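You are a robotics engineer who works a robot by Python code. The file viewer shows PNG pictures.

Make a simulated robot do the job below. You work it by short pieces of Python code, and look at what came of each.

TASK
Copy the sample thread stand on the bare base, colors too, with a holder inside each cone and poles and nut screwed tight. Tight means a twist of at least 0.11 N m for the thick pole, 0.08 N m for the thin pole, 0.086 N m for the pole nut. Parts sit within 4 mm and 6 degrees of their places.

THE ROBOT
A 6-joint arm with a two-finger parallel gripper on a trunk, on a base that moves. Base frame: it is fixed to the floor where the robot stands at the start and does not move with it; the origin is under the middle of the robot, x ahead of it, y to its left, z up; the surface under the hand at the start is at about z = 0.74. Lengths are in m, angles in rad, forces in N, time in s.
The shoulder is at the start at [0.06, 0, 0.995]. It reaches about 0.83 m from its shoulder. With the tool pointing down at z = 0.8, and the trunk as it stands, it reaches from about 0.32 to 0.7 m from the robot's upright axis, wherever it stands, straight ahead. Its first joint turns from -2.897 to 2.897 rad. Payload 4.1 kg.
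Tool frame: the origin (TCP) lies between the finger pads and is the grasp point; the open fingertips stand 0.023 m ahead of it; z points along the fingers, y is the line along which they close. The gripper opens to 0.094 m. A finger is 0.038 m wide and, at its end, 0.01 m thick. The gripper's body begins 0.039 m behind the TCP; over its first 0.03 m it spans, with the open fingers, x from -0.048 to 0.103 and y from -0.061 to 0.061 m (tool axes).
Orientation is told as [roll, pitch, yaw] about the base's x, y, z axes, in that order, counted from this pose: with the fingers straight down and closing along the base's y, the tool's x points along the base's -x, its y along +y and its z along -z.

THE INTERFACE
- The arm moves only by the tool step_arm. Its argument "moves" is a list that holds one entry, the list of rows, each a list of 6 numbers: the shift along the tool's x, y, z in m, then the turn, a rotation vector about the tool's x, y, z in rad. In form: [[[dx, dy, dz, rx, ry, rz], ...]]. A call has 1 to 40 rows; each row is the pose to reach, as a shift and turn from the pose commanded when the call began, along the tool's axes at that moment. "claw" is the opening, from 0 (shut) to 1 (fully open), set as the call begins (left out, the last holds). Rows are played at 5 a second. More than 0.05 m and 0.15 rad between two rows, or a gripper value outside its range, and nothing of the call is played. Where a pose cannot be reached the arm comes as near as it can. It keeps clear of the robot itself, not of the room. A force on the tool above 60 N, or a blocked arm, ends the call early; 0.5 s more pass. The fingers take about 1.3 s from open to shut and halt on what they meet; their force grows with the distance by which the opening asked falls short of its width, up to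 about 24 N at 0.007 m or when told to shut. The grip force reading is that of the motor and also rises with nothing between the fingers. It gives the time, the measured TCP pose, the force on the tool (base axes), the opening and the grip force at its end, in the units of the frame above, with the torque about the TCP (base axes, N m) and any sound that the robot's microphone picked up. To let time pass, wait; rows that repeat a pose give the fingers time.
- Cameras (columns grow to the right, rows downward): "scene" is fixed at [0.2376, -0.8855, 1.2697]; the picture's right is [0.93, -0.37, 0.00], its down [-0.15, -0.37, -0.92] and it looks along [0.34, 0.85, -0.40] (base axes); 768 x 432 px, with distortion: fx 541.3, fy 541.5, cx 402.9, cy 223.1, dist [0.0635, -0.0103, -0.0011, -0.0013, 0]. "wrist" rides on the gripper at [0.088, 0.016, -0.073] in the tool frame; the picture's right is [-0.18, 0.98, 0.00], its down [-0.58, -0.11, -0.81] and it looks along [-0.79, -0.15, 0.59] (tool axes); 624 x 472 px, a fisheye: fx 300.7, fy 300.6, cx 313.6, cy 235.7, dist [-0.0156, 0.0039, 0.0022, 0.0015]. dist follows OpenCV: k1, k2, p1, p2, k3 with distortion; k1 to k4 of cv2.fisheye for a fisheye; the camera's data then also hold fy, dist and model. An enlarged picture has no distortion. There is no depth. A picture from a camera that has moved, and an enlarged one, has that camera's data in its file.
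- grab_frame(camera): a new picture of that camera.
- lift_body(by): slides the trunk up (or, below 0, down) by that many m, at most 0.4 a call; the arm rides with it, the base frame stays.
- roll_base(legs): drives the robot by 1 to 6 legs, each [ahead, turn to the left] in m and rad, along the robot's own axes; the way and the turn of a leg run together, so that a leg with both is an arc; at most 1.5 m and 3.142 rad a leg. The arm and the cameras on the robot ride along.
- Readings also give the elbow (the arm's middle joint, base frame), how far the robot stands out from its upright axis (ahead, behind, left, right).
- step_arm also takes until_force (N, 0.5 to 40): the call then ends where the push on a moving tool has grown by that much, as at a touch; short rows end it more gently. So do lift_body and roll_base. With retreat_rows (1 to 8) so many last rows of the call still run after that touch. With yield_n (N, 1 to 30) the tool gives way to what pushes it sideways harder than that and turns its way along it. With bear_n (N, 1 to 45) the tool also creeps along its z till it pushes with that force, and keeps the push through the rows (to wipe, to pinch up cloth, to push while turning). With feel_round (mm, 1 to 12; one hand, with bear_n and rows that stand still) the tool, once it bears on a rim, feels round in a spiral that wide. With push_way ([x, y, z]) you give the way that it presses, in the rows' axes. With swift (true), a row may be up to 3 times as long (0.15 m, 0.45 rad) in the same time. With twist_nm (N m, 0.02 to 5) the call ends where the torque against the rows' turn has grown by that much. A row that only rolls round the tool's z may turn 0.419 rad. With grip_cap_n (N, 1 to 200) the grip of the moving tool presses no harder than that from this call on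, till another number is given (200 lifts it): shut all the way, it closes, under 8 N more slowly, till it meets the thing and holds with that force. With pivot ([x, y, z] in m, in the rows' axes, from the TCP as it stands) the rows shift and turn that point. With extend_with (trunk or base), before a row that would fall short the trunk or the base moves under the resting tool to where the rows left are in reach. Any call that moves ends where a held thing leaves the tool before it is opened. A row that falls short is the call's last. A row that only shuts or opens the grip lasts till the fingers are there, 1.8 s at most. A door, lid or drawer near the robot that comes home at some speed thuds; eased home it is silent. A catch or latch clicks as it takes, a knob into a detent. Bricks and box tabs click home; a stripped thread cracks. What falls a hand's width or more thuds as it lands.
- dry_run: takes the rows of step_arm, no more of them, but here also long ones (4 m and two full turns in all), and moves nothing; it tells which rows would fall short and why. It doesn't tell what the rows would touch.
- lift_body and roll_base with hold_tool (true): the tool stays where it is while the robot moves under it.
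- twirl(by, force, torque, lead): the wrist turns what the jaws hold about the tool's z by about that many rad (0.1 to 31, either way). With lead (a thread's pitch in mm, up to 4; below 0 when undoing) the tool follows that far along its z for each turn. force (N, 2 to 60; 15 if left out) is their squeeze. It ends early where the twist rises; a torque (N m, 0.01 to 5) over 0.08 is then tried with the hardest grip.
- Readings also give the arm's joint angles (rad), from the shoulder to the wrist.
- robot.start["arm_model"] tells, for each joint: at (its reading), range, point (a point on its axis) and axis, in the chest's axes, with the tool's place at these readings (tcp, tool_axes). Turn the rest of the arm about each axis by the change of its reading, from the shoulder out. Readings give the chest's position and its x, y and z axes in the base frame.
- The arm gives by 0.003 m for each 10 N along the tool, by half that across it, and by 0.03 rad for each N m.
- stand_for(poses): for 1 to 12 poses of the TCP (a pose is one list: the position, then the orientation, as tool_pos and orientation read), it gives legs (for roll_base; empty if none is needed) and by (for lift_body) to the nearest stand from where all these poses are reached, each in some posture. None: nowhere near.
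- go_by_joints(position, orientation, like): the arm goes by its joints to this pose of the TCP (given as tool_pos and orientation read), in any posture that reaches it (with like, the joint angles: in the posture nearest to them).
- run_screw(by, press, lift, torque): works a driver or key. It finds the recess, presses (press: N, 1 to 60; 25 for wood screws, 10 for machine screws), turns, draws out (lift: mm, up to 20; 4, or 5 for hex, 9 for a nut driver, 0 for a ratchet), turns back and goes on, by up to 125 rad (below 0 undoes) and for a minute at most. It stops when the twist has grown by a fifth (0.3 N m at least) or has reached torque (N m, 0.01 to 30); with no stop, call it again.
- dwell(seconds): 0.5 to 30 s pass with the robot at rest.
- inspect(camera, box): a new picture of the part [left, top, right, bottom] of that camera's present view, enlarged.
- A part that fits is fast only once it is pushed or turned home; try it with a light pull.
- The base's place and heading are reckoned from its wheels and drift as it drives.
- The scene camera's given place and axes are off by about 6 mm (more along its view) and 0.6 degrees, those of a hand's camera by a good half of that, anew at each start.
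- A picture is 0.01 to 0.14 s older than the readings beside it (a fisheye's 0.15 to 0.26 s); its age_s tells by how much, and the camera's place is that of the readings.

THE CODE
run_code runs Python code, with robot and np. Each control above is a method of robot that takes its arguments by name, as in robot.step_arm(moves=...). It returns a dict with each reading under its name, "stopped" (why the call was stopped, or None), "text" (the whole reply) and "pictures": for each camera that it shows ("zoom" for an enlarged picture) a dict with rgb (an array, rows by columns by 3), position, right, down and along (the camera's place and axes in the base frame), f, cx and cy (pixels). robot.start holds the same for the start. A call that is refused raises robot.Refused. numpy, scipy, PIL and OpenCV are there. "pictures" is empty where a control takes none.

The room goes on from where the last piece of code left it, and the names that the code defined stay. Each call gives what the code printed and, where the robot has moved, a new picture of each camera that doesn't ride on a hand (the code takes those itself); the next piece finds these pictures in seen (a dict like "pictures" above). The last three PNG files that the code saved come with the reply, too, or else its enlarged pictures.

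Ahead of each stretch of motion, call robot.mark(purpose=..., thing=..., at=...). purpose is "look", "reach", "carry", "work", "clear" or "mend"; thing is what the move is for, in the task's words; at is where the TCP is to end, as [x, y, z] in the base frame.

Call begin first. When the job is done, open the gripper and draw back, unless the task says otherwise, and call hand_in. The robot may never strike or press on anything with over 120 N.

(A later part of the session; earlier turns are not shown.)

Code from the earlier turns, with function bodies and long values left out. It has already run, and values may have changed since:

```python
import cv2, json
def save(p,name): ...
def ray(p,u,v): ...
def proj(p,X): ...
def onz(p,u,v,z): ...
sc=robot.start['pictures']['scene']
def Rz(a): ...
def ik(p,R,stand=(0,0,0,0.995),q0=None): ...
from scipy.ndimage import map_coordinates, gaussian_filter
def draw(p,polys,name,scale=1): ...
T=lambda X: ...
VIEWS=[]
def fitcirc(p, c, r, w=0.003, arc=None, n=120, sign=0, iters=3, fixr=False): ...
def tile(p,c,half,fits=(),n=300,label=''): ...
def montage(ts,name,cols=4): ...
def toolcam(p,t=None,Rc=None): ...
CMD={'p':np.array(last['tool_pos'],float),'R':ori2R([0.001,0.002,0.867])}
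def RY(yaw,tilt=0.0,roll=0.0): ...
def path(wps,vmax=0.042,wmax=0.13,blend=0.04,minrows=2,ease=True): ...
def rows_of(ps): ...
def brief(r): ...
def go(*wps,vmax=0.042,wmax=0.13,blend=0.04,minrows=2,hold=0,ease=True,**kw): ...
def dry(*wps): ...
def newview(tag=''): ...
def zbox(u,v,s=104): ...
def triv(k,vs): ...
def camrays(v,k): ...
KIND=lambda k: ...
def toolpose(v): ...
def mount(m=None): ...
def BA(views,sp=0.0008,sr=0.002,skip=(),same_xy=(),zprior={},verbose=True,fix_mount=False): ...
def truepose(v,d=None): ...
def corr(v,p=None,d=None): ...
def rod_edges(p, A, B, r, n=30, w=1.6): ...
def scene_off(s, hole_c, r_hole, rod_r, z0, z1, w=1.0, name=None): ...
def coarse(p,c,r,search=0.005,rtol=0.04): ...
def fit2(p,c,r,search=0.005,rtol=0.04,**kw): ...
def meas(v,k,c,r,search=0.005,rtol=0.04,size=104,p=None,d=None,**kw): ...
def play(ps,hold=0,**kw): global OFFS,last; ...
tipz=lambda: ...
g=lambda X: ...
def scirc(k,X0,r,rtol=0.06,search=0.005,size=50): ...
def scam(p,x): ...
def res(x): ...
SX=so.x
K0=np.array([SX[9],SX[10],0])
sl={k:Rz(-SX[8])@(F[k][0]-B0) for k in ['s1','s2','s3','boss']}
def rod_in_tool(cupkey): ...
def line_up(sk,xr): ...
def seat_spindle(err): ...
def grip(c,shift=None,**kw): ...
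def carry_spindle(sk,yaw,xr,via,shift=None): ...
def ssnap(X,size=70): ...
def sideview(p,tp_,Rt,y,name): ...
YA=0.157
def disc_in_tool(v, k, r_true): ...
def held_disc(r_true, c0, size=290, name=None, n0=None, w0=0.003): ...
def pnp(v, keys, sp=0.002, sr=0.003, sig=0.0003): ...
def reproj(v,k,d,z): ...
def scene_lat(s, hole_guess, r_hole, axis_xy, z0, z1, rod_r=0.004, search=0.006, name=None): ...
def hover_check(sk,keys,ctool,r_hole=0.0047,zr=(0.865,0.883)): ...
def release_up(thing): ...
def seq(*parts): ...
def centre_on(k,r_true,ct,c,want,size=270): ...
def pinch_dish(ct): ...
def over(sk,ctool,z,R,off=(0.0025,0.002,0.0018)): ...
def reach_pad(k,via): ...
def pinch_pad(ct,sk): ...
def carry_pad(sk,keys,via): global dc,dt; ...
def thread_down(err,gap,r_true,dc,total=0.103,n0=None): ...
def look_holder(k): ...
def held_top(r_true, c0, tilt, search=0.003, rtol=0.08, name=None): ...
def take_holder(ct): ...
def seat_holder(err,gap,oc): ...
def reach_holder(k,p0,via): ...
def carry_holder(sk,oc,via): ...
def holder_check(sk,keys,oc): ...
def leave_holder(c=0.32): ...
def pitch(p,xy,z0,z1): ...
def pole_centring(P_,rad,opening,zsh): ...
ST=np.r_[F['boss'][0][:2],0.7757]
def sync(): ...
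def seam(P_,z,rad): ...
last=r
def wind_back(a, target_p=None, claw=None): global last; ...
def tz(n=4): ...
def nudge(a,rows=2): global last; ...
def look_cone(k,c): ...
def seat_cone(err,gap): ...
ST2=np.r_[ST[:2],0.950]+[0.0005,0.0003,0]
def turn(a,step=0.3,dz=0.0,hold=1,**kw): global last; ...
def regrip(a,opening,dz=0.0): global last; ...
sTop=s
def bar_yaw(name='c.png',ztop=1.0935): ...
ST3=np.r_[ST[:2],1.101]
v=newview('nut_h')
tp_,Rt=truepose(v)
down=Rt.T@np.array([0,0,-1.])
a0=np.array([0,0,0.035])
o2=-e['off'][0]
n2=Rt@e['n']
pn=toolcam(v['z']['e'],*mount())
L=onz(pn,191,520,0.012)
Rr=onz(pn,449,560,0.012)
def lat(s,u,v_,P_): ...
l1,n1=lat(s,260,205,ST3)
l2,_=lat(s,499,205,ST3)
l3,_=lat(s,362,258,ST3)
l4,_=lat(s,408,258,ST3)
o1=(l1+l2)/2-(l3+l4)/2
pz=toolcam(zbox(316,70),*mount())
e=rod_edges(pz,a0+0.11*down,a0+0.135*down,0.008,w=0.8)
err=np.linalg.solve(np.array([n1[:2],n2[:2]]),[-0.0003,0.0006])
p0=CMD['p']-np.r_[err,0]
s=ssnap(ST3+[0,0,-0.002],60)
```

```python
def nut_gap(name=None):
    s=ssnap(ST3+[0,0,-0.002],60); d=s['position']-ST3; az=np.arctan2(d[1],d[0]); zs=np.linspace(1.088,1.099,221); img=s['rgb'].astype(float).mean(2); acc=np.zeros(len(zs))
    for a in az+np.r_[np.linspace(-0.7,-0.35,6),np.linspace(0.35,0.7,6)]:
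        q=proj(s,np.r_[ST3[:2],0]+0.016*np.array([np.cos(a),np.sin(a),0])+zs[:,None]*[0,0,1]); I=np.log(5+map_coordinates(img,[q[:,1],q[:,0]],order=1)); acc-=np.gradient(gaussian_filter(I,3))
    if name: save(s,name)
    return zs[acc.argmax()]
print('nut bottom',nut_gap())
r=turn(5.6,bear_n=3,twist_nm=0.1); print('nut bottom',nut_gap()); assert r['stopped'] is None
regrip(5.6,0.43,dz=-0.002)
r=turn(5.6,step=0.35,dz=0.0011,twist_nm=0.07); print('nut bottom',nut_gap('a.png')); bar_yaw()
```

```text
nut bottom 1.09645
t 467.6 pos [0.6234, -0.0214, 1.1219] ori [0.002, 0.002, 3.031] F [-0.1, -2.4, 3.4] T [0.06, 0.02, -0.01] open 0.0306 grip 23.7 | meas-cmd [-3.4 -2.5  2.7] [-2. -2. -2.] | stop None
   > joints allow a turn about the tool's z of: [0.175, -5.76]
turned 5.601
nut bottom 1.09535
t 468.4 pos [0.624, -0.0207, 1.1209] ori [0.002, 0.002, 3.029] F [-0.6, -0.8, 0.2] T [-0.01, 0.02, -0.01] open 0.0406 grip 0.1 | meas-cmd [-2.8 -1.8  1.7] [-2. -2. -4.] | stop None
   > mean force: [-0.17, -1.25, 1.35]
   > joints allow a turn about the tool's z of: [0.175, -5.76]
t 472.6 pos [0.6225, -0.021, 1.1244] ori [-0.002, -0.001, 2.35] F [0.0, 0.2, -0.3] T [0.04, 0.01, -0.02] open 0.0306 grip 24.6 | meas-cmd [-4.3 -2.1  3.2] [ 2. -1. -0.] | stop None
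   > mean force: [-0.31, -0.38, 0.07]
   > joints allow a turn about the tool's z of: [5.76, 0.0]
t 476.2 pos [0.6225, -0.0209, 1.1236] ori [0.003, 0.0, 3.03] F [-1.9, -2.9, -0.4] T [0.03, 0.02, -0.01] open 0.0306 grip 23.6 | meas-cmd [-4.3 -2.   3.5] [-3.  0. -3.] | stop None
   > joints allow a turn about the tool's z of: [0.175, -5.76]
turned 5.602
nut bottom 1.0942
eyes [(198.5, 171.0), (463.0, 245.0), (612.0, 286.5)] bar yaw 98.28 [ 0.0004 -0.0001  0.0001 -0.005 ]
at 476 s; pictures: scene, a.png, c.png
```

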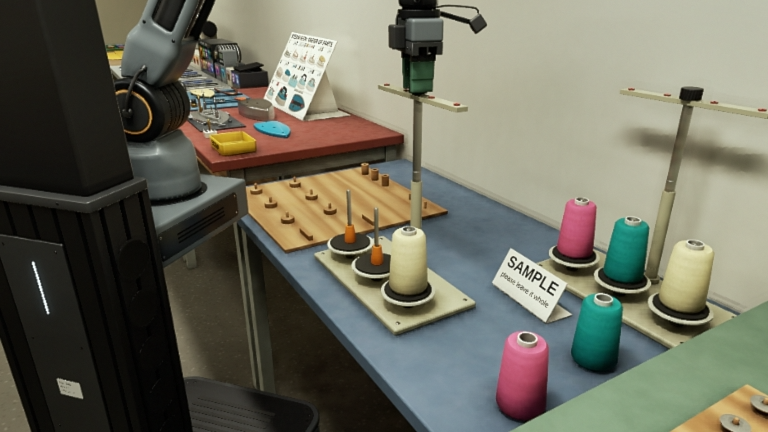

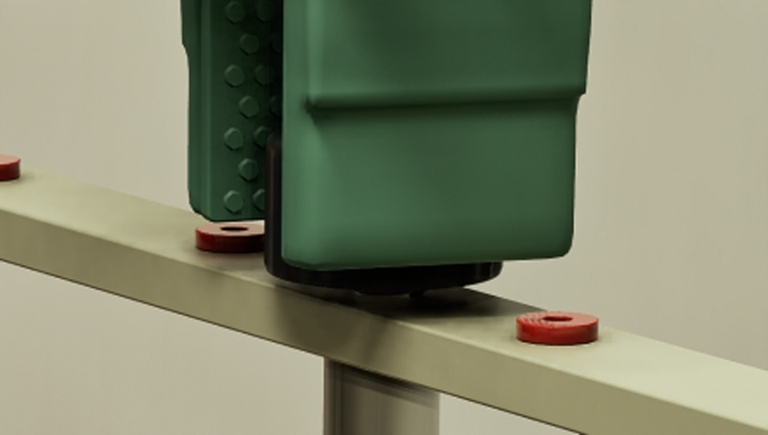

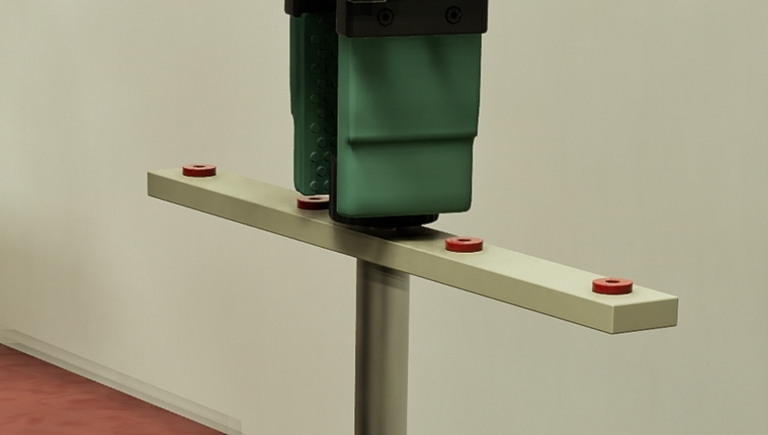

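```python
regrip(5.6,0.43)
r=turn(5.6,step=0.35,dz=0.0011,twist_nm=0.07); print('nut bottom',nut_gap()); y=bar_yaw()
if r['stopped'] is None and abs(y-98.3)<1:
    regrip(5.6,0.43)
    r=turn(5.6,step=0.3,dz=0.0011,twist_nm=0.06); print('nut bottom',nut_gap('a.png')); y=bar_yaw()
```

```text
t 477.2 pos [0.6247, -0.0195, 1.1222] ori [0.003, 0.0, 3.028] F [1.3, -0.6, -0.9] T [-0.02, 0.02, -0.03] open 0.0409 grip 0.0 | meas-cmd [-2.1 -0.6  2.1] [-3.  0. -5.] | stop None
   > mean force: [-0.49, -0.7, 0.13]
   > joints allow a turn about the tool's z of: [0.175, -5.76]
t 481.3 pos [0.6243, -0.0201, 1.1225] ori [-0.004, 0.008, 2.346] F [-0.2, -0.9, 0.2] T [0.01, -0.03, -0.02] open 0.0309 grip 23.4 | meas-cmd [-2.5 -1.2  2.4] [-3. -8. -4.] | stop None
   > mean force: [-0.3, -0.62, 0.21]
   > joints allow a turn about the tool's z of: [5.76, 0.0]
t 485.1 pos [0.6239, -0.0207, 1.1218] ori [0.0, 0.002, 3.03] F [-0.6, -2.6, 0.0] T [-0.02, -0.06, -0.04] open 0.0309 grip 23.7 | meas-cmd [-2.9 -1.8  2.8] [-0. -2. -3.] | stop None
   > joints allow a turn about the tool's z of: [0.175, -5.76]
turned 5.597
nut bottom 1.091
eyes [(198.5, 171.0), (463.0, 244.0), (612.0, 286.0)] bar yaw 98.28 [ 0.0004 -0.0001  0.0001 -0.0056]
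t 485.9 pos [0.6256, -0.0197, 1.1221] ori [0.0, 0.0, 3.03] F [0.4, -0.2, -0.1] T [0.0, -0.02, -0.01] open 0.0408 grip 0.1 | meas-cmd [-1.2 -0.8  3.1] [ 0.  0. -3.] | stop None
   > mean force: [-0.44, -1.86, 0.02]
   > joints allow a turn about the tool's z of: [0.175, -5.76]
t 489.9 pos [0.6236, -0.0206, 1.1211] ori [-0.003, 0.0, 2.348] F [-0.2, 0.2, 0.4] T [0.02, -0.01, -0.01] open 0.0306 grip 23.8 | meas-cmd [-3.2 -1.7  2.1] [ 2. -2. -2.] | stop None
   > mean force: [-0.06, -0.51, 0.04]
   > joints allow a turn about the tool's z of: [5.76, 0.0]
t 494.2 pos [0.6231, -0.0212, 1.1206] ori [0.003, -0.001, 3.025] F [-1.5, -2.9, 0.3] T [0.01, -0.01, 0.02] open 0.0306 grip 24.0 | meas-cmd [-3.7 -2.3  2.7] [-3.  1. -8.] | stop None
   > joints allow a turn about the tool's z of: [0.175, -5.76]
turned 5.61
nut bottom 1.0903
eyes [(198.5, 171.0), (463.5, 244.0), (612.0, 286.0)] bar yaw 98.28 [ 0.0004 -0.0001  0.0001 -0.0056]
at 494 s; pictures: scene, a.png, c.png
```

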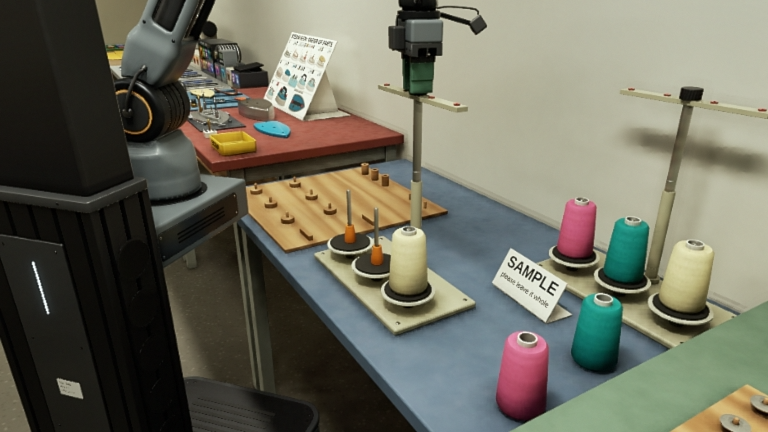

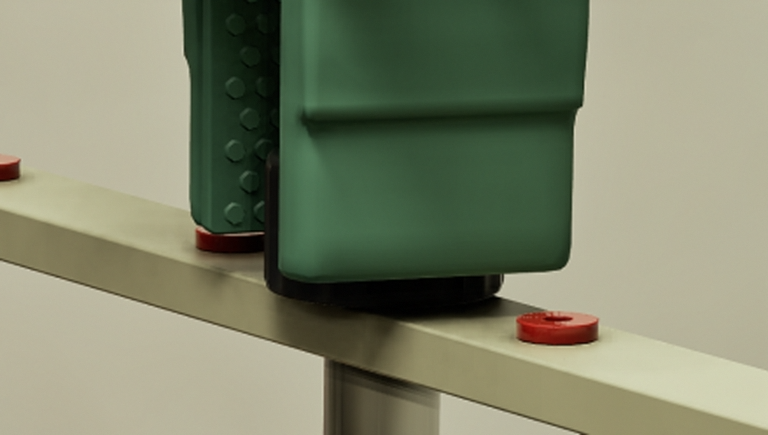

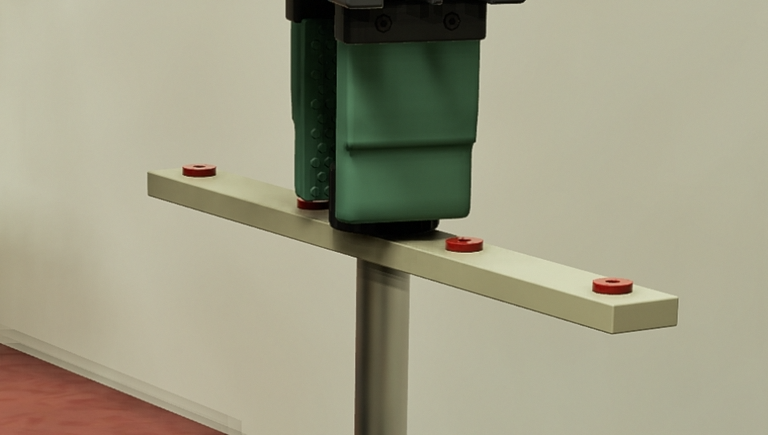

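```python
regrip(4.4,0.43)
r=turn(1.5,step=0.15,dz=0.0003,twist_nm=0.06); y=bar_yaw()
tot=1.5
while r['stopped'] is None and abs(y-98.3)<0.7 and tot<3.6:
    r=turn(0.25,step=0.085,dz=0.00005); y=bar_yaw(); tot+=0.25
    if r['ft_torque'][2]>0.055: break
print(tot); nut_gap('a.png')
```

```text
t 494.7 pos [0.6247, -0.0202, 1.1211] ori [0.001, 0.0, 3.034] F [-0.6, 0.6, 0.5] T [0.0, 0.02, -0.02] open 0.0407 grip 0.0 | meas-cmd [-2.1 -1.3  3.2] [-1.  0.  1.] | stop None
   > mean force: [-0.55, -1.49, -0.24]
   > joints allow a turn about the tool's z of: [0.175, -5.76]
t 498.3 pos [0.6235, -0.0205, 1.1204] ori [-0.005, 0.001, 1.151] F [2.1, -1.1, -0.3] T [-0.04, -0.04, 0.01] open 0.0309 grip 23.9 | meas-cmd [-3.3 -1.6  2.5] [-3. -4.  1.] | stop None
   > mean force: [0.97, -0.53, 0.14]
   > joints allow a turn about the tool's z of: [4.538, -1.222]
t 500.7 pos [0.6244, -0.0218, 1.1196] ori [-0.005, -0.003, -0.354] F [2.9, -3.4, 1.5] T [0.03, 0.0, -0.02] open 0.0309 grip 24.2 | meas-cmd [-2.4 -2.9  2. ] [-6. -1. -4.] | stop None
   > joints allow a turn about the tool's z of: [3.142, -2.793]
turned 1.51
eyes [(196.5, 171.0), (307.5, 203.5), (461.0, 244.0), (610.0, 286.0)] bar yaw 98.32 [-0.0001  0.0001  0.0001 -0.0056]
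t 501.7 pos [0.6244, -0.022, 1.1196] ori [-0.004, -0.004, -0.607] F [2.4, -4.0, 0.9] T [0.0, 0.01, 0.0] open 0.0309 grip 24.0 | meas-cmd [-2.4 -3.1  2.1] [-6. -1. -7.] | stop None
   > joints allow a turn about the tool's z of: [2.793, -2.967]
turned 0.253
eyes [(197.0, 171.0), (461.0, 244.0), (610.0, 286.0)] bar yaw 98.27 [-0.      0.0001  0.0001 -0.0056]
t 502.6 pos [0.6243, -0.0221, 1.1196] ori [-0.003, -0.003, -0.853] F [1.5, -4.3, 0.3] T [0.01, 0.01, 0.03] open 0.0309 grip 23.9 | meas-cmd [-2.5 -3.2  2.1] [-4.  0. -3.] | stop None
   > joints allow a turn about the tool's z of: [2.618, -3.316]
turned 0.246
eyes [(197.0, 171.0), (461.0, 244.0), (610.0, 286.0)] bar yaw 98.27 [-0.      0.0001  0.0001 -0.0056]
t 503.7 pos [0.6241, -0.0223, 1.1195] ori [-0.002, -0.004, -1.104] F [2.1, -3.8, 1.2] T [0.01, 0.01, 0.04] open 0.0309 grip 24.5 | meas-cmd [-2.7 -3.4  2.1] [-4. -0. -4.] | stop None
   > joints allow a turn about the tool's z of: [2.269, -3.491]
turned 0.248
eyes [(197.0, 171.0), (462.0, 244.0), (610.0, 286.0)] bar yaw 98.27 [-0.      0.0001  0.0001 -0.0056]
t 504.8 pos [0.6239, -0.0223, 1.1195] ori [0.001, -0.004, -1.357] F [2.0, -3.8, 0.3] T [-0.02, 0.03, 0.01] open 0.0309 grip 23.7 | meas-cmd [-2.9 -3.4  2.1] [-4. -2. -7.] | stop None
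   > joints allow a turn about the tool's z of: [2.094, -3.84]
turned 0.255
eyes [(197.0, 171.0), (462.0, 244.0), (610.0, 286.0)] bar yaw 98.27 [-0.      0.0001  0.0001 -0.0056]
t 505.7 pos [0.624, -0.0209, 1.1186] ori [0.0, -0.004, -1.603] F [1.9, -3.7, 0.6] T [0.04, 0.04, 0.04] open 0.0309 grip 24.2 | meas-cmd [-2.8 -2.   1.3] [-4.  0. -3.] | stop None
   > joints allow a turn about the tool's z of: [1.92, -4.014]
turned 0.246
eyes [(197.0, 171.0), (462.0, 244.0), (610.0, 286.0)] bar yaw 98.27 [-0.      0.0001  0.0001 -0.0056]
t 506.6 pos [0.624, -0.0209, 1.1186] ori [0.002, -0.001, -1.849] F [0.4, -4.5, 0.3] T [0.01, 0.01, 0.17] open 0.0309 grip 24.0 | meas-cmd [-2.8 -2.   1.3] [-2. -2.  1.] | stop None
   > joints allow a turn about the tool's z of: [1.571, -4.189]
turned 0.244
eyes [(216.5, 170.0), (454.5, 245.0), (589.0, 289.0)] bar yaw 94.7 [ 0.0001 -0.     -0.0001 -0.0058]
3.0
at 507 s; pictures: scene, c.png, a.png
```

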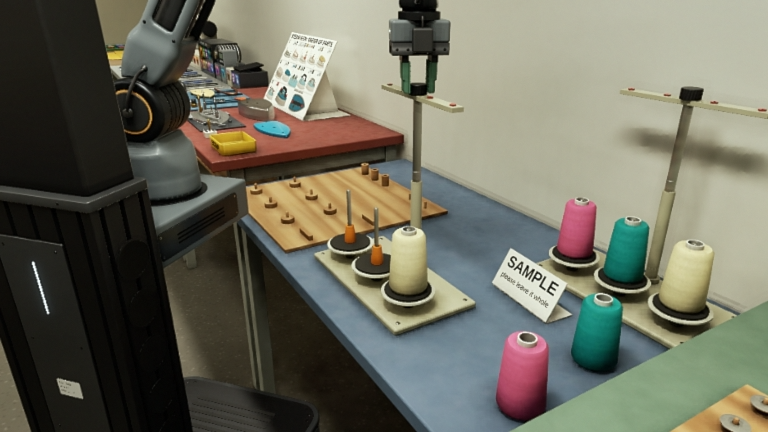

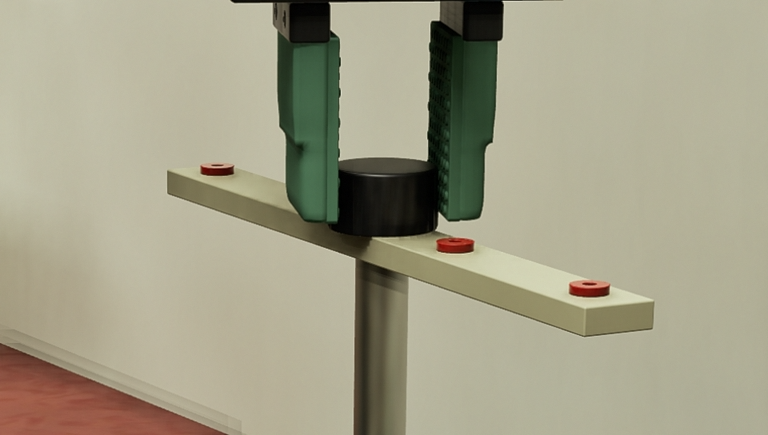

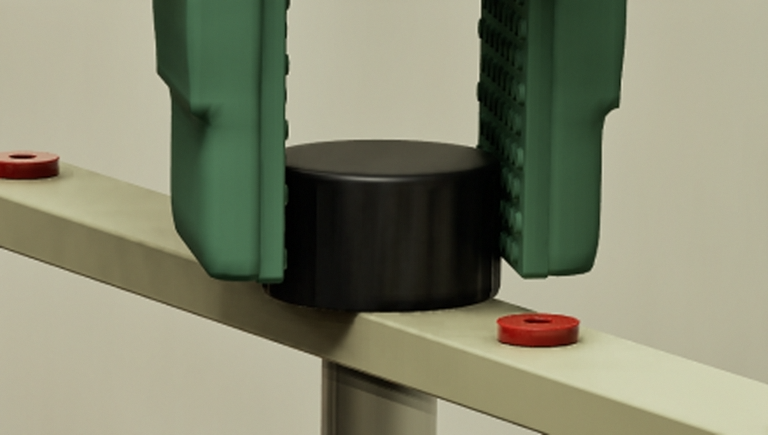

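```python
a=[robot.dwell(seconds=0.5)['ft_torque'][2] for _ in range(8)]; print(a,np.mean(a))
bar_yaw()
s_now=ssnap(ST3+[0,0,-0.002],60)
def strip(p,z0,z1):
    d=p['position']-ST3; d[2]=0; d/=np.linalg.norm(d); ex=np.array([-d[1],d[0],0]); xs=np.linspace(-0.011,0.011,440); zs=np.linspace(z1,z0,120)
    X=np.r_[ST3[:2],0]+0.008*d+xs[None,:,None]*ex+zs[:,None,None]*np.array([0,0,1.]); q=proj(p,X.reshape(-1,3)).astype(np.float32)
    im=cv2.remap(p['rgb'],q[:,0].reshape(120,440),q[:,1].reshape(120,440),cv2.INTER_CUBIC).astype(float); return np.clip((im-30)*2.2,0,255).astype(np.uint8)
montage([strip(s,1.0755,1.080),strip(s_now,1.0755,1.080),strip(sTop,1.070,1.078),strip(ssnap(np.r_[ST2[:2],1.09],50),1.070,1.078)],'a.png',cols=1)
```

```text
[0.11, 0.11, 0.15, 0.08, 0.07, 0.04, 0.06, 0.02] 0.07999999999999999
eyes [(217.5, 169.0), (454.0, 245.0), (587.0, 289.0)] bar yaw 94.45 [-0.      0.0001  0.0001 -0.0047]
at 511 s; pictures: scene, c.png, a.png
```

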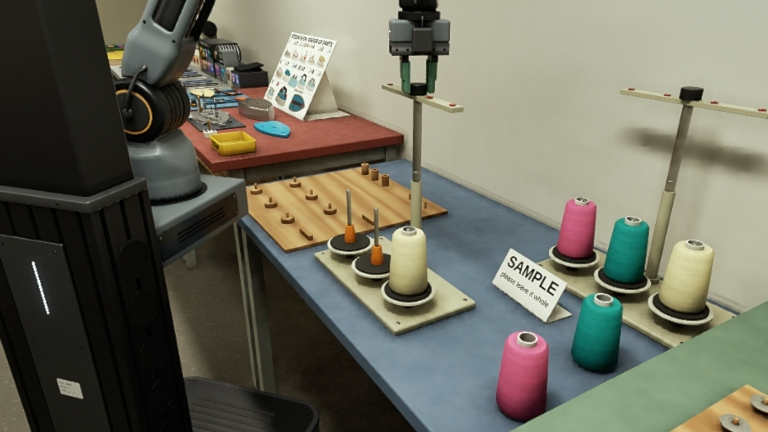

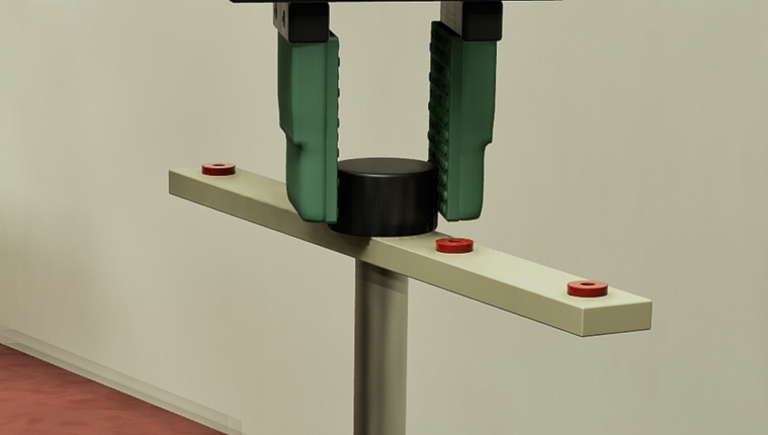

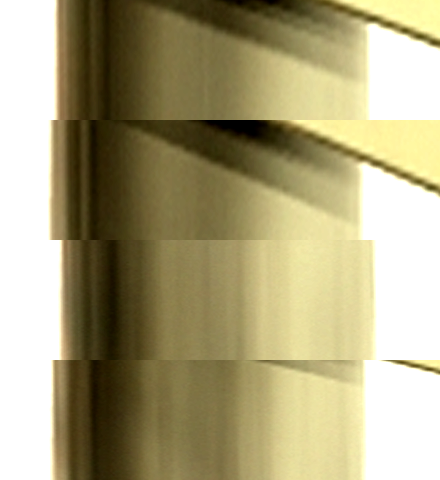

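```python
sN=ssnap(np.r_[ST2[:2],1.09],50)
def unwrap(p,z0,z1):
    e=rod_edges(p,np.r_[ST3[:2],z0],np.r_[ST3[:2],z1],0.008,w=0.5); c=np.r_[ST3[:2],0]+e['off'].mean()*e['n']; d=p['position']-ST3; az=np.arctan2(d[1],d[0])
    A=np.radians(np.linspace(-70,70,561)); zs=np.linspace(z1,z0,80)
    X=c+0.00795*np.stack([np.cos(az+A),np.sin(az+A),0*A],1)[None]+zs[:,None,None]*np.array([0,0,1.]); q=proj(p,X.reshape(-1,3))
    I=map_coordinates(p['rgb'].astype(float).mean(2),[q[:,1],q[:,0]],order=1).reshape(80,-1); pr=np.log(I.mean(0)); return pr-gaussian_filter(pr,20),I
a_,Ia=unwrap(sTop,1.0695,1.0745); b_,Ib=unwrap(sN,1.0695,1.0745)
cc_=[(k*0.25,np.corrcoef(a_[120:500],b_[120+k:500+k])[0,1]) for k in range(-50,51,2)]; print([(k,round(c,2)) for k,c in cc_])
hp=lambda I:np.repeat(np.clip(128+900*(np.log(I)-gaussian_filter(np.log(I),(0,20))),0,255).astype(np.uint8)[...,None],3,2)
montage([hp(Ia),hp(Ib)],'a.png',cols=1)
```

```text
[(-12.5, np.float64(-0.3)), (-12.0, np.float64(-0.31)), (-11.5, np.float64(-0.31)), (-11.0, np.float64(-0.29)), (-10.5, np.float64(-0.26)), (-10.0, np.float64(-0.21)), (-9.5, np.float64(-0.13)), (-9.0, np.float64(-0.05)), (-8.5, np.float64(0.04)), (-8.0, np.float64(0.13)), (-7.5, np.float64(0.21)), (-7.0, np.float64(0.28)), (-6.5, np.float64(0.34)), (-6.0, np.float64(0.39)), (-5.5, np.float64(0.44)), (-5.0, np.float64(0.49)), (-4.5, np.float64(0.54)), (-4.0, np.float64(0.58)), (-3.5, np.float64(0.61)), (-3.0, np.float64(0.62)), (-2.5, np.float64(0.62)), (-2.0, np.float64(0.61)), (-1.5, np.float64(0.59)), (-1.0, np.float64(0.56)), (-0.5, np.float64(0.53)), (0.0, np.float64(0.48)), (0.5, np.float64(0.43)), (1.0, np.float64(0.36)), (1.5, np.float64(0.29)), (2.0, np.float64(0.23)), (2.5, np.float64(0.16)), (3.0, np.float64(0.1)), (3.5, np.float64(0.04)), (4.0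, np.float64(-0.0)), (4.5, np.float64(-0.04)), (5.0, np.float64(-0.05)), (5.5, np.float64(-0.04)), (6.0, np.float64(-0.01)), (6.5, np.float64(0.02)), (7.0, np.float64(0.05)), (7.5, np.float64(0.09)), (8.0, np.float64(0.13)), (8.5, np.float64(0.16)), (9.0, np.float64(0.2)), (9.5, np.float64(0.23)), (10.0, np.float64(0.26)), (10.5, np.float64(0.28)), (11.0, np.float64(0.31)), (11.5, np.float64(0.32)), (12.0, np.float64(0.32)), (12.5, np.float64(0.29))]
at 511 s; pictures: a.png
```

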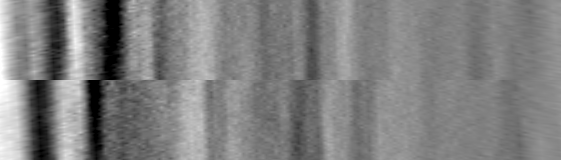

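```python
robot.mark(purpose='mend',thing='guide bar',at=CMD['p'].tolist())
for i in range(2):
    r=turn(-0.04,step=0.02); y=bar_yaw()
```

```text
t 511.4 pos [0.6243, -0.0209, 1.1186] ori [0.0, -0.004, -1.819] F [-0.2, -2.6, 0.2] T [-0.03, -0.01, -0.15] open 0.0309 grip 23.9 | meas-cmd [-2.5 -2.   1.3] [-4.  1. -9.] | stop None
   > joints allow a turn about the tool's z of: [1.571, -4.189]
turned -0.029
eyes [(209.5, 170.0), (457.0, 245.0), (596.5, 288.0)] bar yaw 95.96 [ 0.      0.      0.     -0.0052]
t 512.1 pos [0.624, -0.0208, 1.1186] ori [0.003, -0.004, -1.781] F [1.9, -5.3, 0.3] T [0.04, -0.01, -0.14] open 0.0309 grip 23.9 | meas-cmd [-2.8 -1.9  1.3] [ -5.  -2. -11.] | stop None
   > joints allow a turn about the tool's z of: [1.745, -4.189]
turned -0.039
eyes [(197.5, 171.0), (462.0, 244.0), (610.0, 286.0)] bar yaw 98.22 [ 0.      0.0001  0.0001 -0.0057]
at 512 s; pictures: scene, c.png
```

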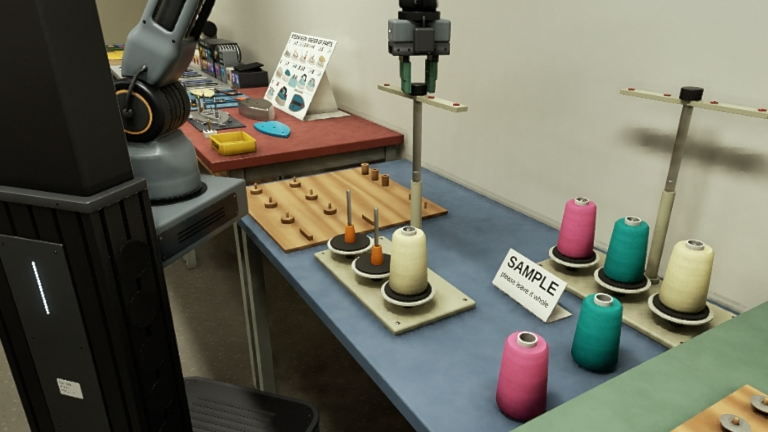

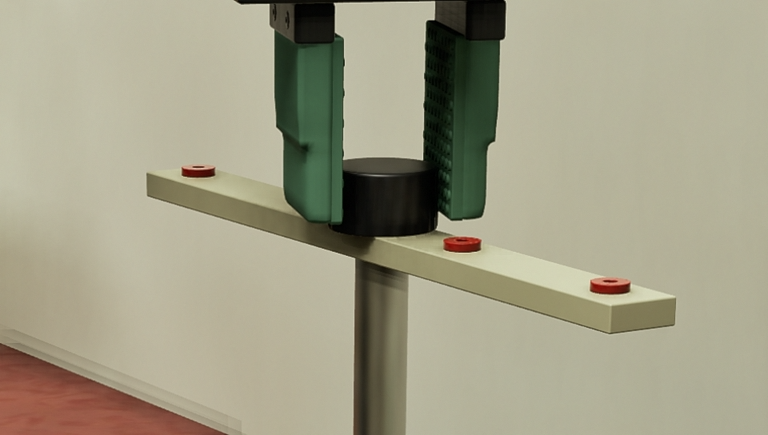

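```python
sN2=ssnap(np.r_[ST2[:2],1.09],50); c_,Ic=unwrap(sN2,1.0695,1.0745)
for nm,ref in (('vs turned',b_),('vs before',a_)):
    cc_=[(k*0.25,float(np.corrcoef(ref[150:500],c_[150+k:500+k])[0,1])) for k in range(-40,41)]; print(nm,max(cc_,key=lambda t:t[1]))
montage([hp(Ia),hp(Ib),hp(Ic)],'a.png',cols=1)
print('seams',seam(ST2,0.955,0.008)[0])
sm=ssnap(np.r_[ST[:2],1.10],50); save(sm,'b.png')
KP=K0+Rz(SX[11])@sl['boss']; sk_=ssnap(np.r_[KP[:2],1.10],50); save(sk_,'c.png')
```

```text
vs turned (3.0, 0.9389795131231553)
vs before (0.0, 0.962465184660094)
seams 0.95255
at 512 s; pictures: a.png, b.png, c.png
```

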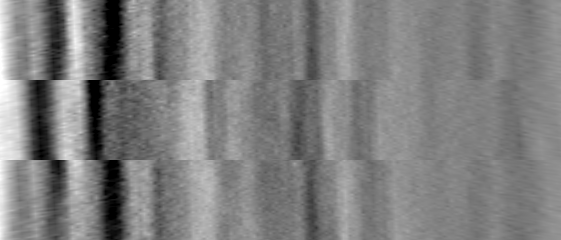

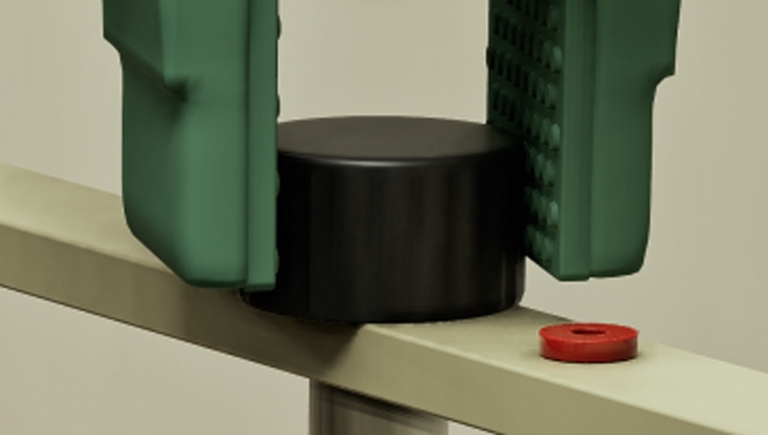

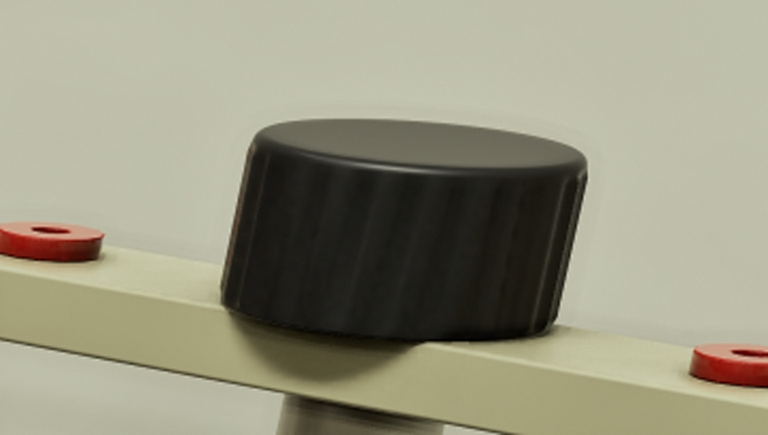

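```python
p=robot.grab_frame(camera='scene')['pictures']['scene']; save(p,'a.png')
p=robot.grab_frame(camera='wrist')['pictures']['wrist']; save(p,'b.png')
print(robot.start['arm_model'])
```

```text
{'at': [0.33179, 0.00454, 0.0, 1.81985, -0.00017, 1.3172, -0.33179], 'range': [[-2.86234, 2.86234], [-1.46608, 2.05949], [0.0, 0.0], [0.03491, 2.56563], [-2.86234, 2.86234], [-2.00713, 2.00713], [-3.00197, 3.00197]], 'point': [[0.06, 0.0, -0.1608], [0.06, 0.0, 0.0001], [0.0604, -0.0002, 0.0937], [0.0956, -0.0123, 0.3121], [0.2029, -0.0493, 0.3201], [0.4125, -0.1215, 0.2626], [0.4125, -0.1215, 0.1926]], 'axis': [[0.0, 0.0, -1.0], [0.3257, 0.9455, 0.0], [0.0, 0.0, 0.0], [0.3257, 0.9455, 0.0], [0.9152, -0.3153, -0.251], [0.3257, 0.9455, -0.0001], [0.0, -0.0001, -1.0]], 'slides': [False, False, False, False, False, False, False], 'tcp': [0.4125, -0.1215, 0.0856], 'tool_axes': [[-1.0, 0.0, 0.0], [0.0, 1.0, -0.0001], [0.0, -0.0001, -1.0]]}
at 512 s; pictures: a.png, b.png
```

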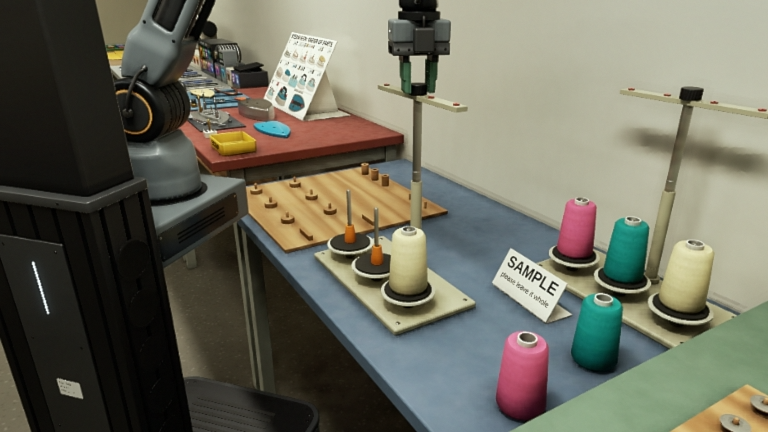

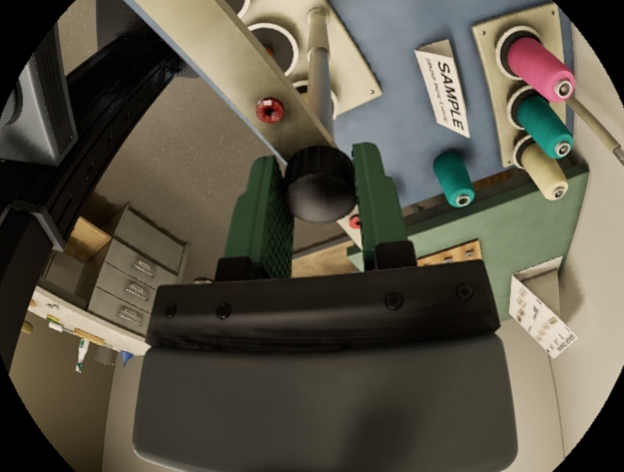

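```python
tgt=CMD['p']+[0,0,0.06]
robot.mark(purpose='clear',thing='pole nut',at=[float(x) for x in tgt])
grip(0.50)
go((tgt,None),hold=2)
print(last['text'])
bar_yaw('c.png')
v=newview('afternut'); save(v['full'],'b.png')
```

```text
t 513.6 pos [0.6245, -0.0208, 1.1206] ori [0.001, -0.002, -1.781] F [0.1, -1.0, 0.1] T [0.0, 0.03, -0.02] open 0.0468 grip 0.0 | meas-cmd [-2.3 -1.9  3.3] [ -2.  -1. -11.] | stop None
   > mean force: [0.02, -1.03, 0.16]
   > joints allow a turn about the tool's z of: [1.745, -4.189]
t 514.9 pos [0.6225, -0.02, 1.1807] ori [0.0, 0.0, -1.771] F [-0.3, -0.2, -0.2] T [0.02, 0.0, 0.01] open 0.0468 grip 0.1 | meas-cmd [-4.3 -1.1  3.4] [ 0.  0. -1.] | stop None
   > mean force: [0.37, -0.25, 0.24]
   > joints allow a turn about the tool's z of: [1.745, -4.189]
time_s: 514.9
tool_pos: [0.6225, -0.02, 1.1807]
orientation: [0.0, 0.0, -1.771]
ft_force: [-0.3, -0.2, -0.2]
mean force: [0.37, -0.25, 0.24]
ft_torque: [0.02, 0.0, 0.01]
opening: 0.0468
finger_force: 0.1
joint angles: [1.379, 0.408, 0.0, 1.18, -0.002, 1.553, 1.258]
elbow: [0.3289, 0.1482, 1.329]
joints allow a turn about the tool's z of: [1.745, -4.189]
trunk travel left (down, up): [-0.485, 0.105]
robot x, y, heading: [0.1529, 0.1791, 0.867]
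stands out: [0.267, 0.262, 0.279, 0.541]
chest position: [0.1525, 0.1771, 1.0547]
chest axes: [[0.6488, 0.761, 0.0], [-0.761, 0.6488, 0.0001], [0.0001, -0.0001, 1.0]]
eyes [(198.5, 170.0), (313.5, 203.5), (464.0, 246.0), (612.5, 287.5)] bar yaw 98.33 [ 0.0005 -0.0002  0.0001 -0.0025]
cam in tool(meas) [ 88.1  16.1 -72.1] cam in cmd [ 86.1  12.2 -75.5] rot [-1.5  0.3 -2.7]
at 515 s; pictures: scene, c.png, b.png
```

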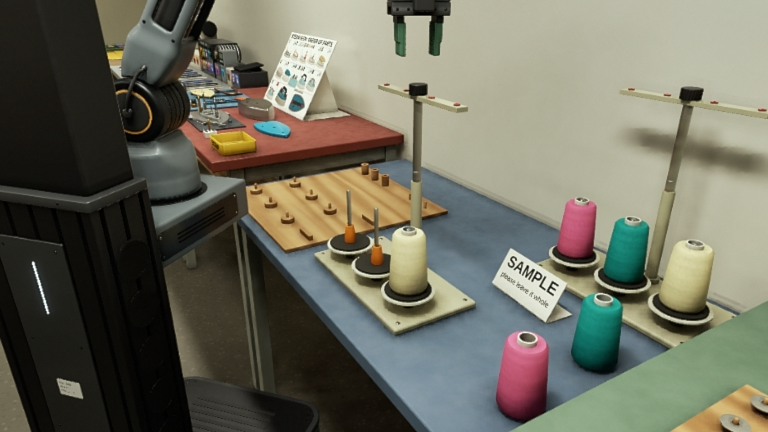

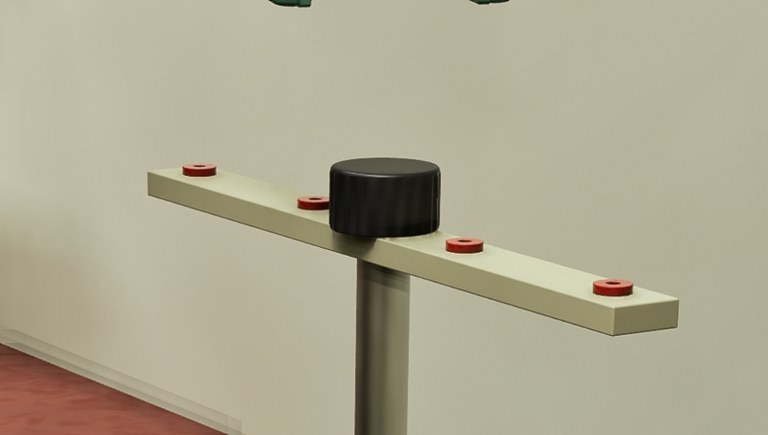

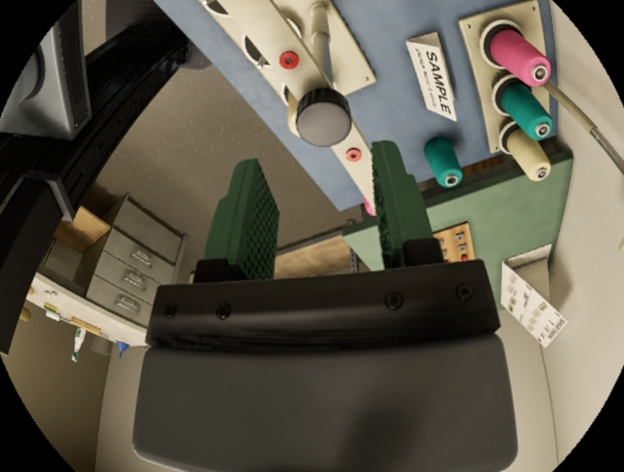

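```python
v=VIEWS[-1]; cf=corr(v)
print('green corner',onz(cf,344,223,0.815),'wood',onz(cf,275,250,0.74),onz(cf,345,240,0.74))
print('blue edge',onz(cf,205,75,0.74),onz(cf,330,215,0.74))
S_=scam(sc,SX)
tops={}
for k,c in (('teal',(0.763,-0.375,0.852)),('pink',(0.604,-0.415,0.852))):
    s=ssnap(np.array(c),130); f=fit2(s,np.array(c),0.0125,search=0.012,rtol=0.04); print(k,f['c'],f['r'],f['score']); tops[k]=(s,f)
s=ssnap(np.array([0.5548,-0.1441,0.898]),130); f=fit2(s,np.array([0.5548,-0.1441,0.898]),0.0125,search=0.012,rtol=0.04); print('cream',f['c'],f['r'],f['score']); tops['cream']=(s,f)
ts=[tile(s,f['c'],0.02,[f],label=k) for k,(s,f) in tops.items()]
ts.append(meas(v,'teal',np.array([0.763,-0.375,0.852]),0.0125,search=0.015))
montage(ts,'a.png')
def axis(st): return np.array(st[:2])+0.06*np.array([np.cos(st[2]),np.sin(st[2])])
for st in [(0.135,-0.19,0.70,1.055),(0.14,-0.2,0.5,1.055)]:
    print('stand',st,'axis',axis(st))
    for nm,p_,R_ in [('pink',(0.604,-0.415,0.83),RY(-0.1,-0.25)),('pinkup',(0.604,-0.415,1.01),RY(0.0,-0.25)),('teal',(0.763,-0.375,0.83),RY(-0.1,-0.25)),('tealup',(0.72,-0.375,1.0),RY(-0.1,-0.25)),('S3up',(0.54,-0.144,1.01),RY(YA,-0.25)),('S1up',(0.5206,0.0741,1.0),RY(YA,-0.25)),('S1',(0.5206,0.0741,0.877),RY(YA,-0.25)),('S2up',(0.5377,-0.0351,1.0),RY(YA,-0.25)),('S2',(0.5377,-0.0351,0.877),RY(YA,-0.25))]:
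        q,e=ik(p_,R_,stand=st); print('  ',nm,q.round(2),round(e,4))
```

```text
green corner [ 0.5105 -0.4667  0.815 ] wood [ 0.2452 -0.6071  0.74  ] [ 0.4643 -0.6354  0.74  ]
blue edge [ 0.3886 -0.0452  0.74  ] [ 0.4615 -0.5115  0.74  ]
teal [ 0.7588 -0.3805  0.852 ] 0.01276730398248471 0.9597064
pink [ 0.6004 -0.4207  0.852 ] 0.012609919018610393 0.9692552
cream [ 0.5543 -0.1464  0.898 ] 0.012944736374241818 0.77018356
teal [ 0.7616 -0.3727  0.852 ] 0.01248 inl 0.78 score 0.99
stand (0.135, -0.19, 0.7, 1.055) axis [ 0.1809 -0.1513]
   pink [ 1.3   0.75  0.    1.79  0.31  0.4  -0.77] 0.0
   pinkup [ 1.31  0.4   0.    1.72  0.19  0.82 -0.73] 0.0
   teal [ 1.09  1.06  0.    1.15  0.11  0.69 -0.36] 0.0
   tealup [ 1.12  0.66  0.    1.34  0.1   0.91 -0.37] 0.0
   S3up [ 0.7  -0.01  0.    2.27  0.06  0.64 -0.2 ] 0.0
   S1up [ 0.06  0.16  0.    2.1  -0.19  0.67  0.61] 0.0
   S1 [ 0.06  0.45  0.    2.17 -0.36  0.33  0.81] 0.0
   S2up [ 0.36  0.06  0.    2.23 -0.08  0.61  0.24] 0.0
   S2 [ 0.36  0.37  0.    2.3  -0.2   0.23  0.37] 0.0
stand (0.14, -0.2, 0.5, 1.055) axis [ 0.1927 -0.1712]
   pink [ 1.08  0.71  0.    1.88  0.34  0.35 -0.78] 0.0
   pinkup [ 1.09  0.35  0.    1.81  0.19  0.79 -0.71] 0.0
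   teal [ 0.86  1.01  0.    1.27  0.11  0.63 -0.34] 0.0
   tealup [ 0.89  0.6   0.    1.44  0.09  0.86 -0.34] 0.0
   S3up [ 0.43 -0.04  0.    2.31  0.04  0.63 -0.12] 0.0
   S1up [-0.2   0.17  0.    2.09 -0.2   0.68  0.69] 0.0
   S1 [-0.2   0.45  0.    2.16 -0.39  0.34  0.9 ] 0.0
   S2up [ 0.1   0.05  0.    2.24 -0.11  0.61  0.33] 0.0
   S2 [ 0.1   0.37  0.    2.31 -0.27  0.23  0.5 ] 0.0
at 515 s; pictures: a.png
```

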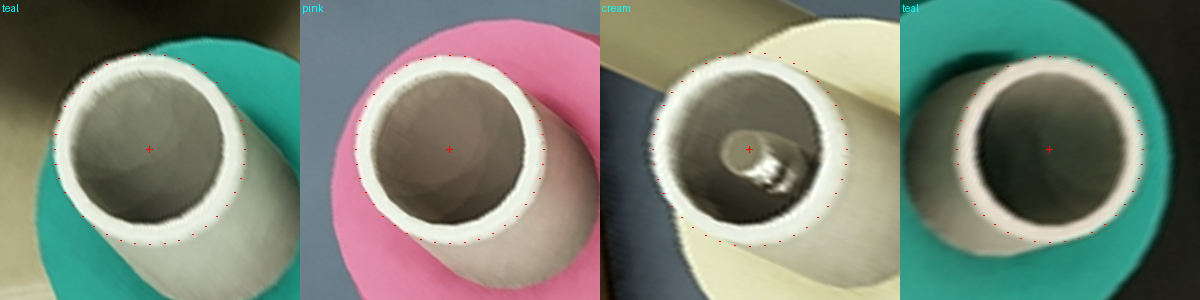

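```python
z=robot.inspect(camera='wrist',box=[200,130,440,310])['pictures']['zoom']; save(z,'a.png')
for i,w in enumerate(VIEWS):
    print(i,w['tag'],w['tp'].round(3),w['ori'].round(2))
```

```text
0 A0 [0.514 0.414 1.141] [0.   0.   0.87]
1 A1 [0.729 0.472 0.939] [ 0.   -0.    0.35]
2 A2 [0.75  0.466 0.875] [ 0.   -0.    0.35]
3 A3 [0.557 0.058 0.973] [ 0.  -0.  -0.4]
4 A4 [ 0.558 -0.146  0.909] [ 0.  -0.  -0.5]
5 A5 [ 0.556 -0.147  0.941] [ 0.  -0.  -0.5]
6 ghsp2 [0.741 0.526 0.874] [-0.    0.    0.35]
7 ps2 [ 0.54  -0.036  0.907] [-0.    0.   -0.45]
8 ghsp1 [0.732 0.586 0.875] [-0.    0.    0.34]
9 ps1 [0.521 0.075 0.907] [-0.   -0.   -0.35]
10 d1 [0.676 0.572 0.803] [-0.    0.04  0.16]
11 d1b [0.675 0.571 0.782] [0.   0.04 0.16]
12 d1c [0.675 0.571 0.774] [0.   0.04 0.16]
13 c_d1 [ 0.571 -0.061  0.943] [0.   0.04 0.16]
14 h_d1 [ 0.589 -0.142  0.928] [-0.    0.04  0.16]
15 hs3 [ 0.59  -0.14   0.924] [-0.    0.04  0.16]
16 d2 [0.681 0.455 0.785] [-0.    0.04  0.16]
17 d2b [0.679 0.452 0.782] [-0.    0.04  0.16]
18 hs2 [ 0.572 -0.031  0.926] [-0.    0.05  0.16]
19 d3 [0.672 0.356 0.787] [-0.    0.04  1.83]
20 d3b [0.671 0.36  0.782] [-0.    0.04  1.83]
21 hs1 [0.554 0.079 0.928] [0.   0.05 0.16]
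22 p3 [0.58  0.334 0.796] [-0.    0.05  0.16]
23 hs3 [ 0.587 -0.139  0.922] [-0.    0.05  0.16]
24 p2 [0.563 0.448 0.796] [-0.    0.05  0.16]
25 hs2 [ 0.568 -0.031  0.923] [-0.    0.05  0.16]
26 p1 [0.542 0.561 0.795] [-0.    0.05  0.15]
27 hs1 [0.554 0.078 0.923] [-0.    0.05  0.16]
28 o3 [0.571 0.233 0.813] [-0.    0.33 -0.35]
29 hos3 [ 0.574 -0.152  0.936] [-0.    0.33 -0.35]
30 o2 [0.443 0.453 0.82 ] [-0.    0.33 -0.35]
31 o2 [0.444 0.462 0.812] [0.   0.33 0.16]
32 hos2 [ 0.558 -0.043  0.936] [-0.    0.33 -0.35]
33 o1 [0.421 0.488 0.82 ] [-0.    0.33 -0.35]
34 hos1 [0.541 0.067 0.935] [-0.    0.33 -0.35]
35 pk [0.772 0.34  0.969] [ 0.   -0.   -0.41]
36 pc [0.769 0.335 0.908] [ 0.   -0.   -0.41]
37 pk_h [ 0.625 -0.023  0.942] [0.   0.   2.34]
38 wb [ 0.624 -0.022  0.923] [-0.    0.    2.31]
39 cream [0.789 0.102 0.883] [-0.    0.   -0.36]
40 hc [ 0.555 -0.145  0.995] [-0.   -0.   -0.35]
41 pn [0.782 0.27  0.95 ] [ 0.  -0.  -0.4]
42 pc [0.781 0.267 0.886] [ 0.  -0.  -0.4]
43 pn_h [ 0.625 -0.021  1.096] [-0.   -0.    2.34]
44 top [ 0.623 -0.021  1.134] [ 0.   -0.   -1.61]
45 bar [0.374 0.441 0.8  ] [ 0.   -0.   -1.42]
46 bar2 [0.375 0.435 0.783] [ 0.   -0.   -1.42]
47 bar_h [ 0.587 -0.026  1.138] [ 0.   -0.   -1.42]
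48 bar_h2 [ 0.623 -0.023  1.13 ] [ 0.   -0.   -1.42]
49 nut [0.418 0.565 0.813] [-0.01  0.    1.03]
50 nut2 [0.419 0.564 0.776] [-0.01  0.    1.03]
51 nut_h [ 0.621 -0.023  1.136] [-0.    0.    2.35]
52 afternut [ 0.622 -0.02   1.181] [ 0.    0.   -1.77]
at 515 s; pictures: a.png
```

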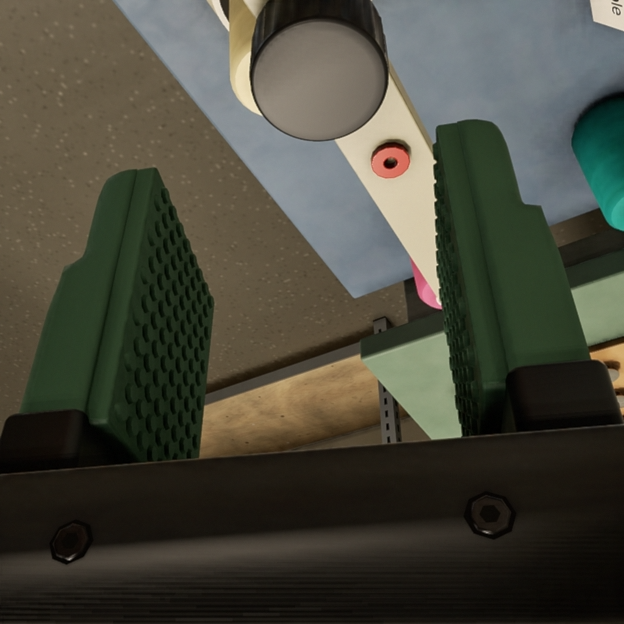

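```python
v=VIEWS[-1]; cz=corr(v,z)
print('shelf foot',onz(cz,380,320,0.0))
print('blue corner',onz(cz,355,297,0.74))
for zz in (0.74,0.78,0.815,0.85):
    a,b=onz(cz,363,357,zz),onz(cz,624,272,zz)
    s1,s2=onz(S_,520,430,zz),onz(S_,766,300,zz)
    print(zz,'wrist',a.round(3),b.round(3),'scene',s1.round(3),s2.round(3))
s=ssnap(np.array([0.6,-0.44,0.79]),260); save(s,'a.png')
```

```text
shelf foot [ 0.2909 -1.4456  0.    ]
blue corner [ 0.4912 -0.5053  0.74  ]
0.74 wrist [ 0.465 -0.617  0.74 ] [ 0.769 -0.572  0.74 ] scene [ 0.577 -0.456  0.74 ] [ 1.169 -0.354  0.74 ]
0.78 wrist [ 0.48  -0.564  0.78 ] [ 0.76  -0.522  0.78 ] scene [ 0.55  -0.489  0.78 ] [ 1.097 -0.395  0.78 ]
0.815 wrist [ 0.493 -0.517  0.815] [ 0.752 -0.479  0.815] scene [ 0.526 -0.518  0.815] [ 1.033 -0.431  0.815]
0.85 wrist [ 0.506 -0.471  0.85 ] [ 0.745 -0.436  0.85 ] scene [ 0.503 -0.547  0.85 ] [ 0.97  -0.467  0.85 ]
at 515 s; pictures: a.png
```

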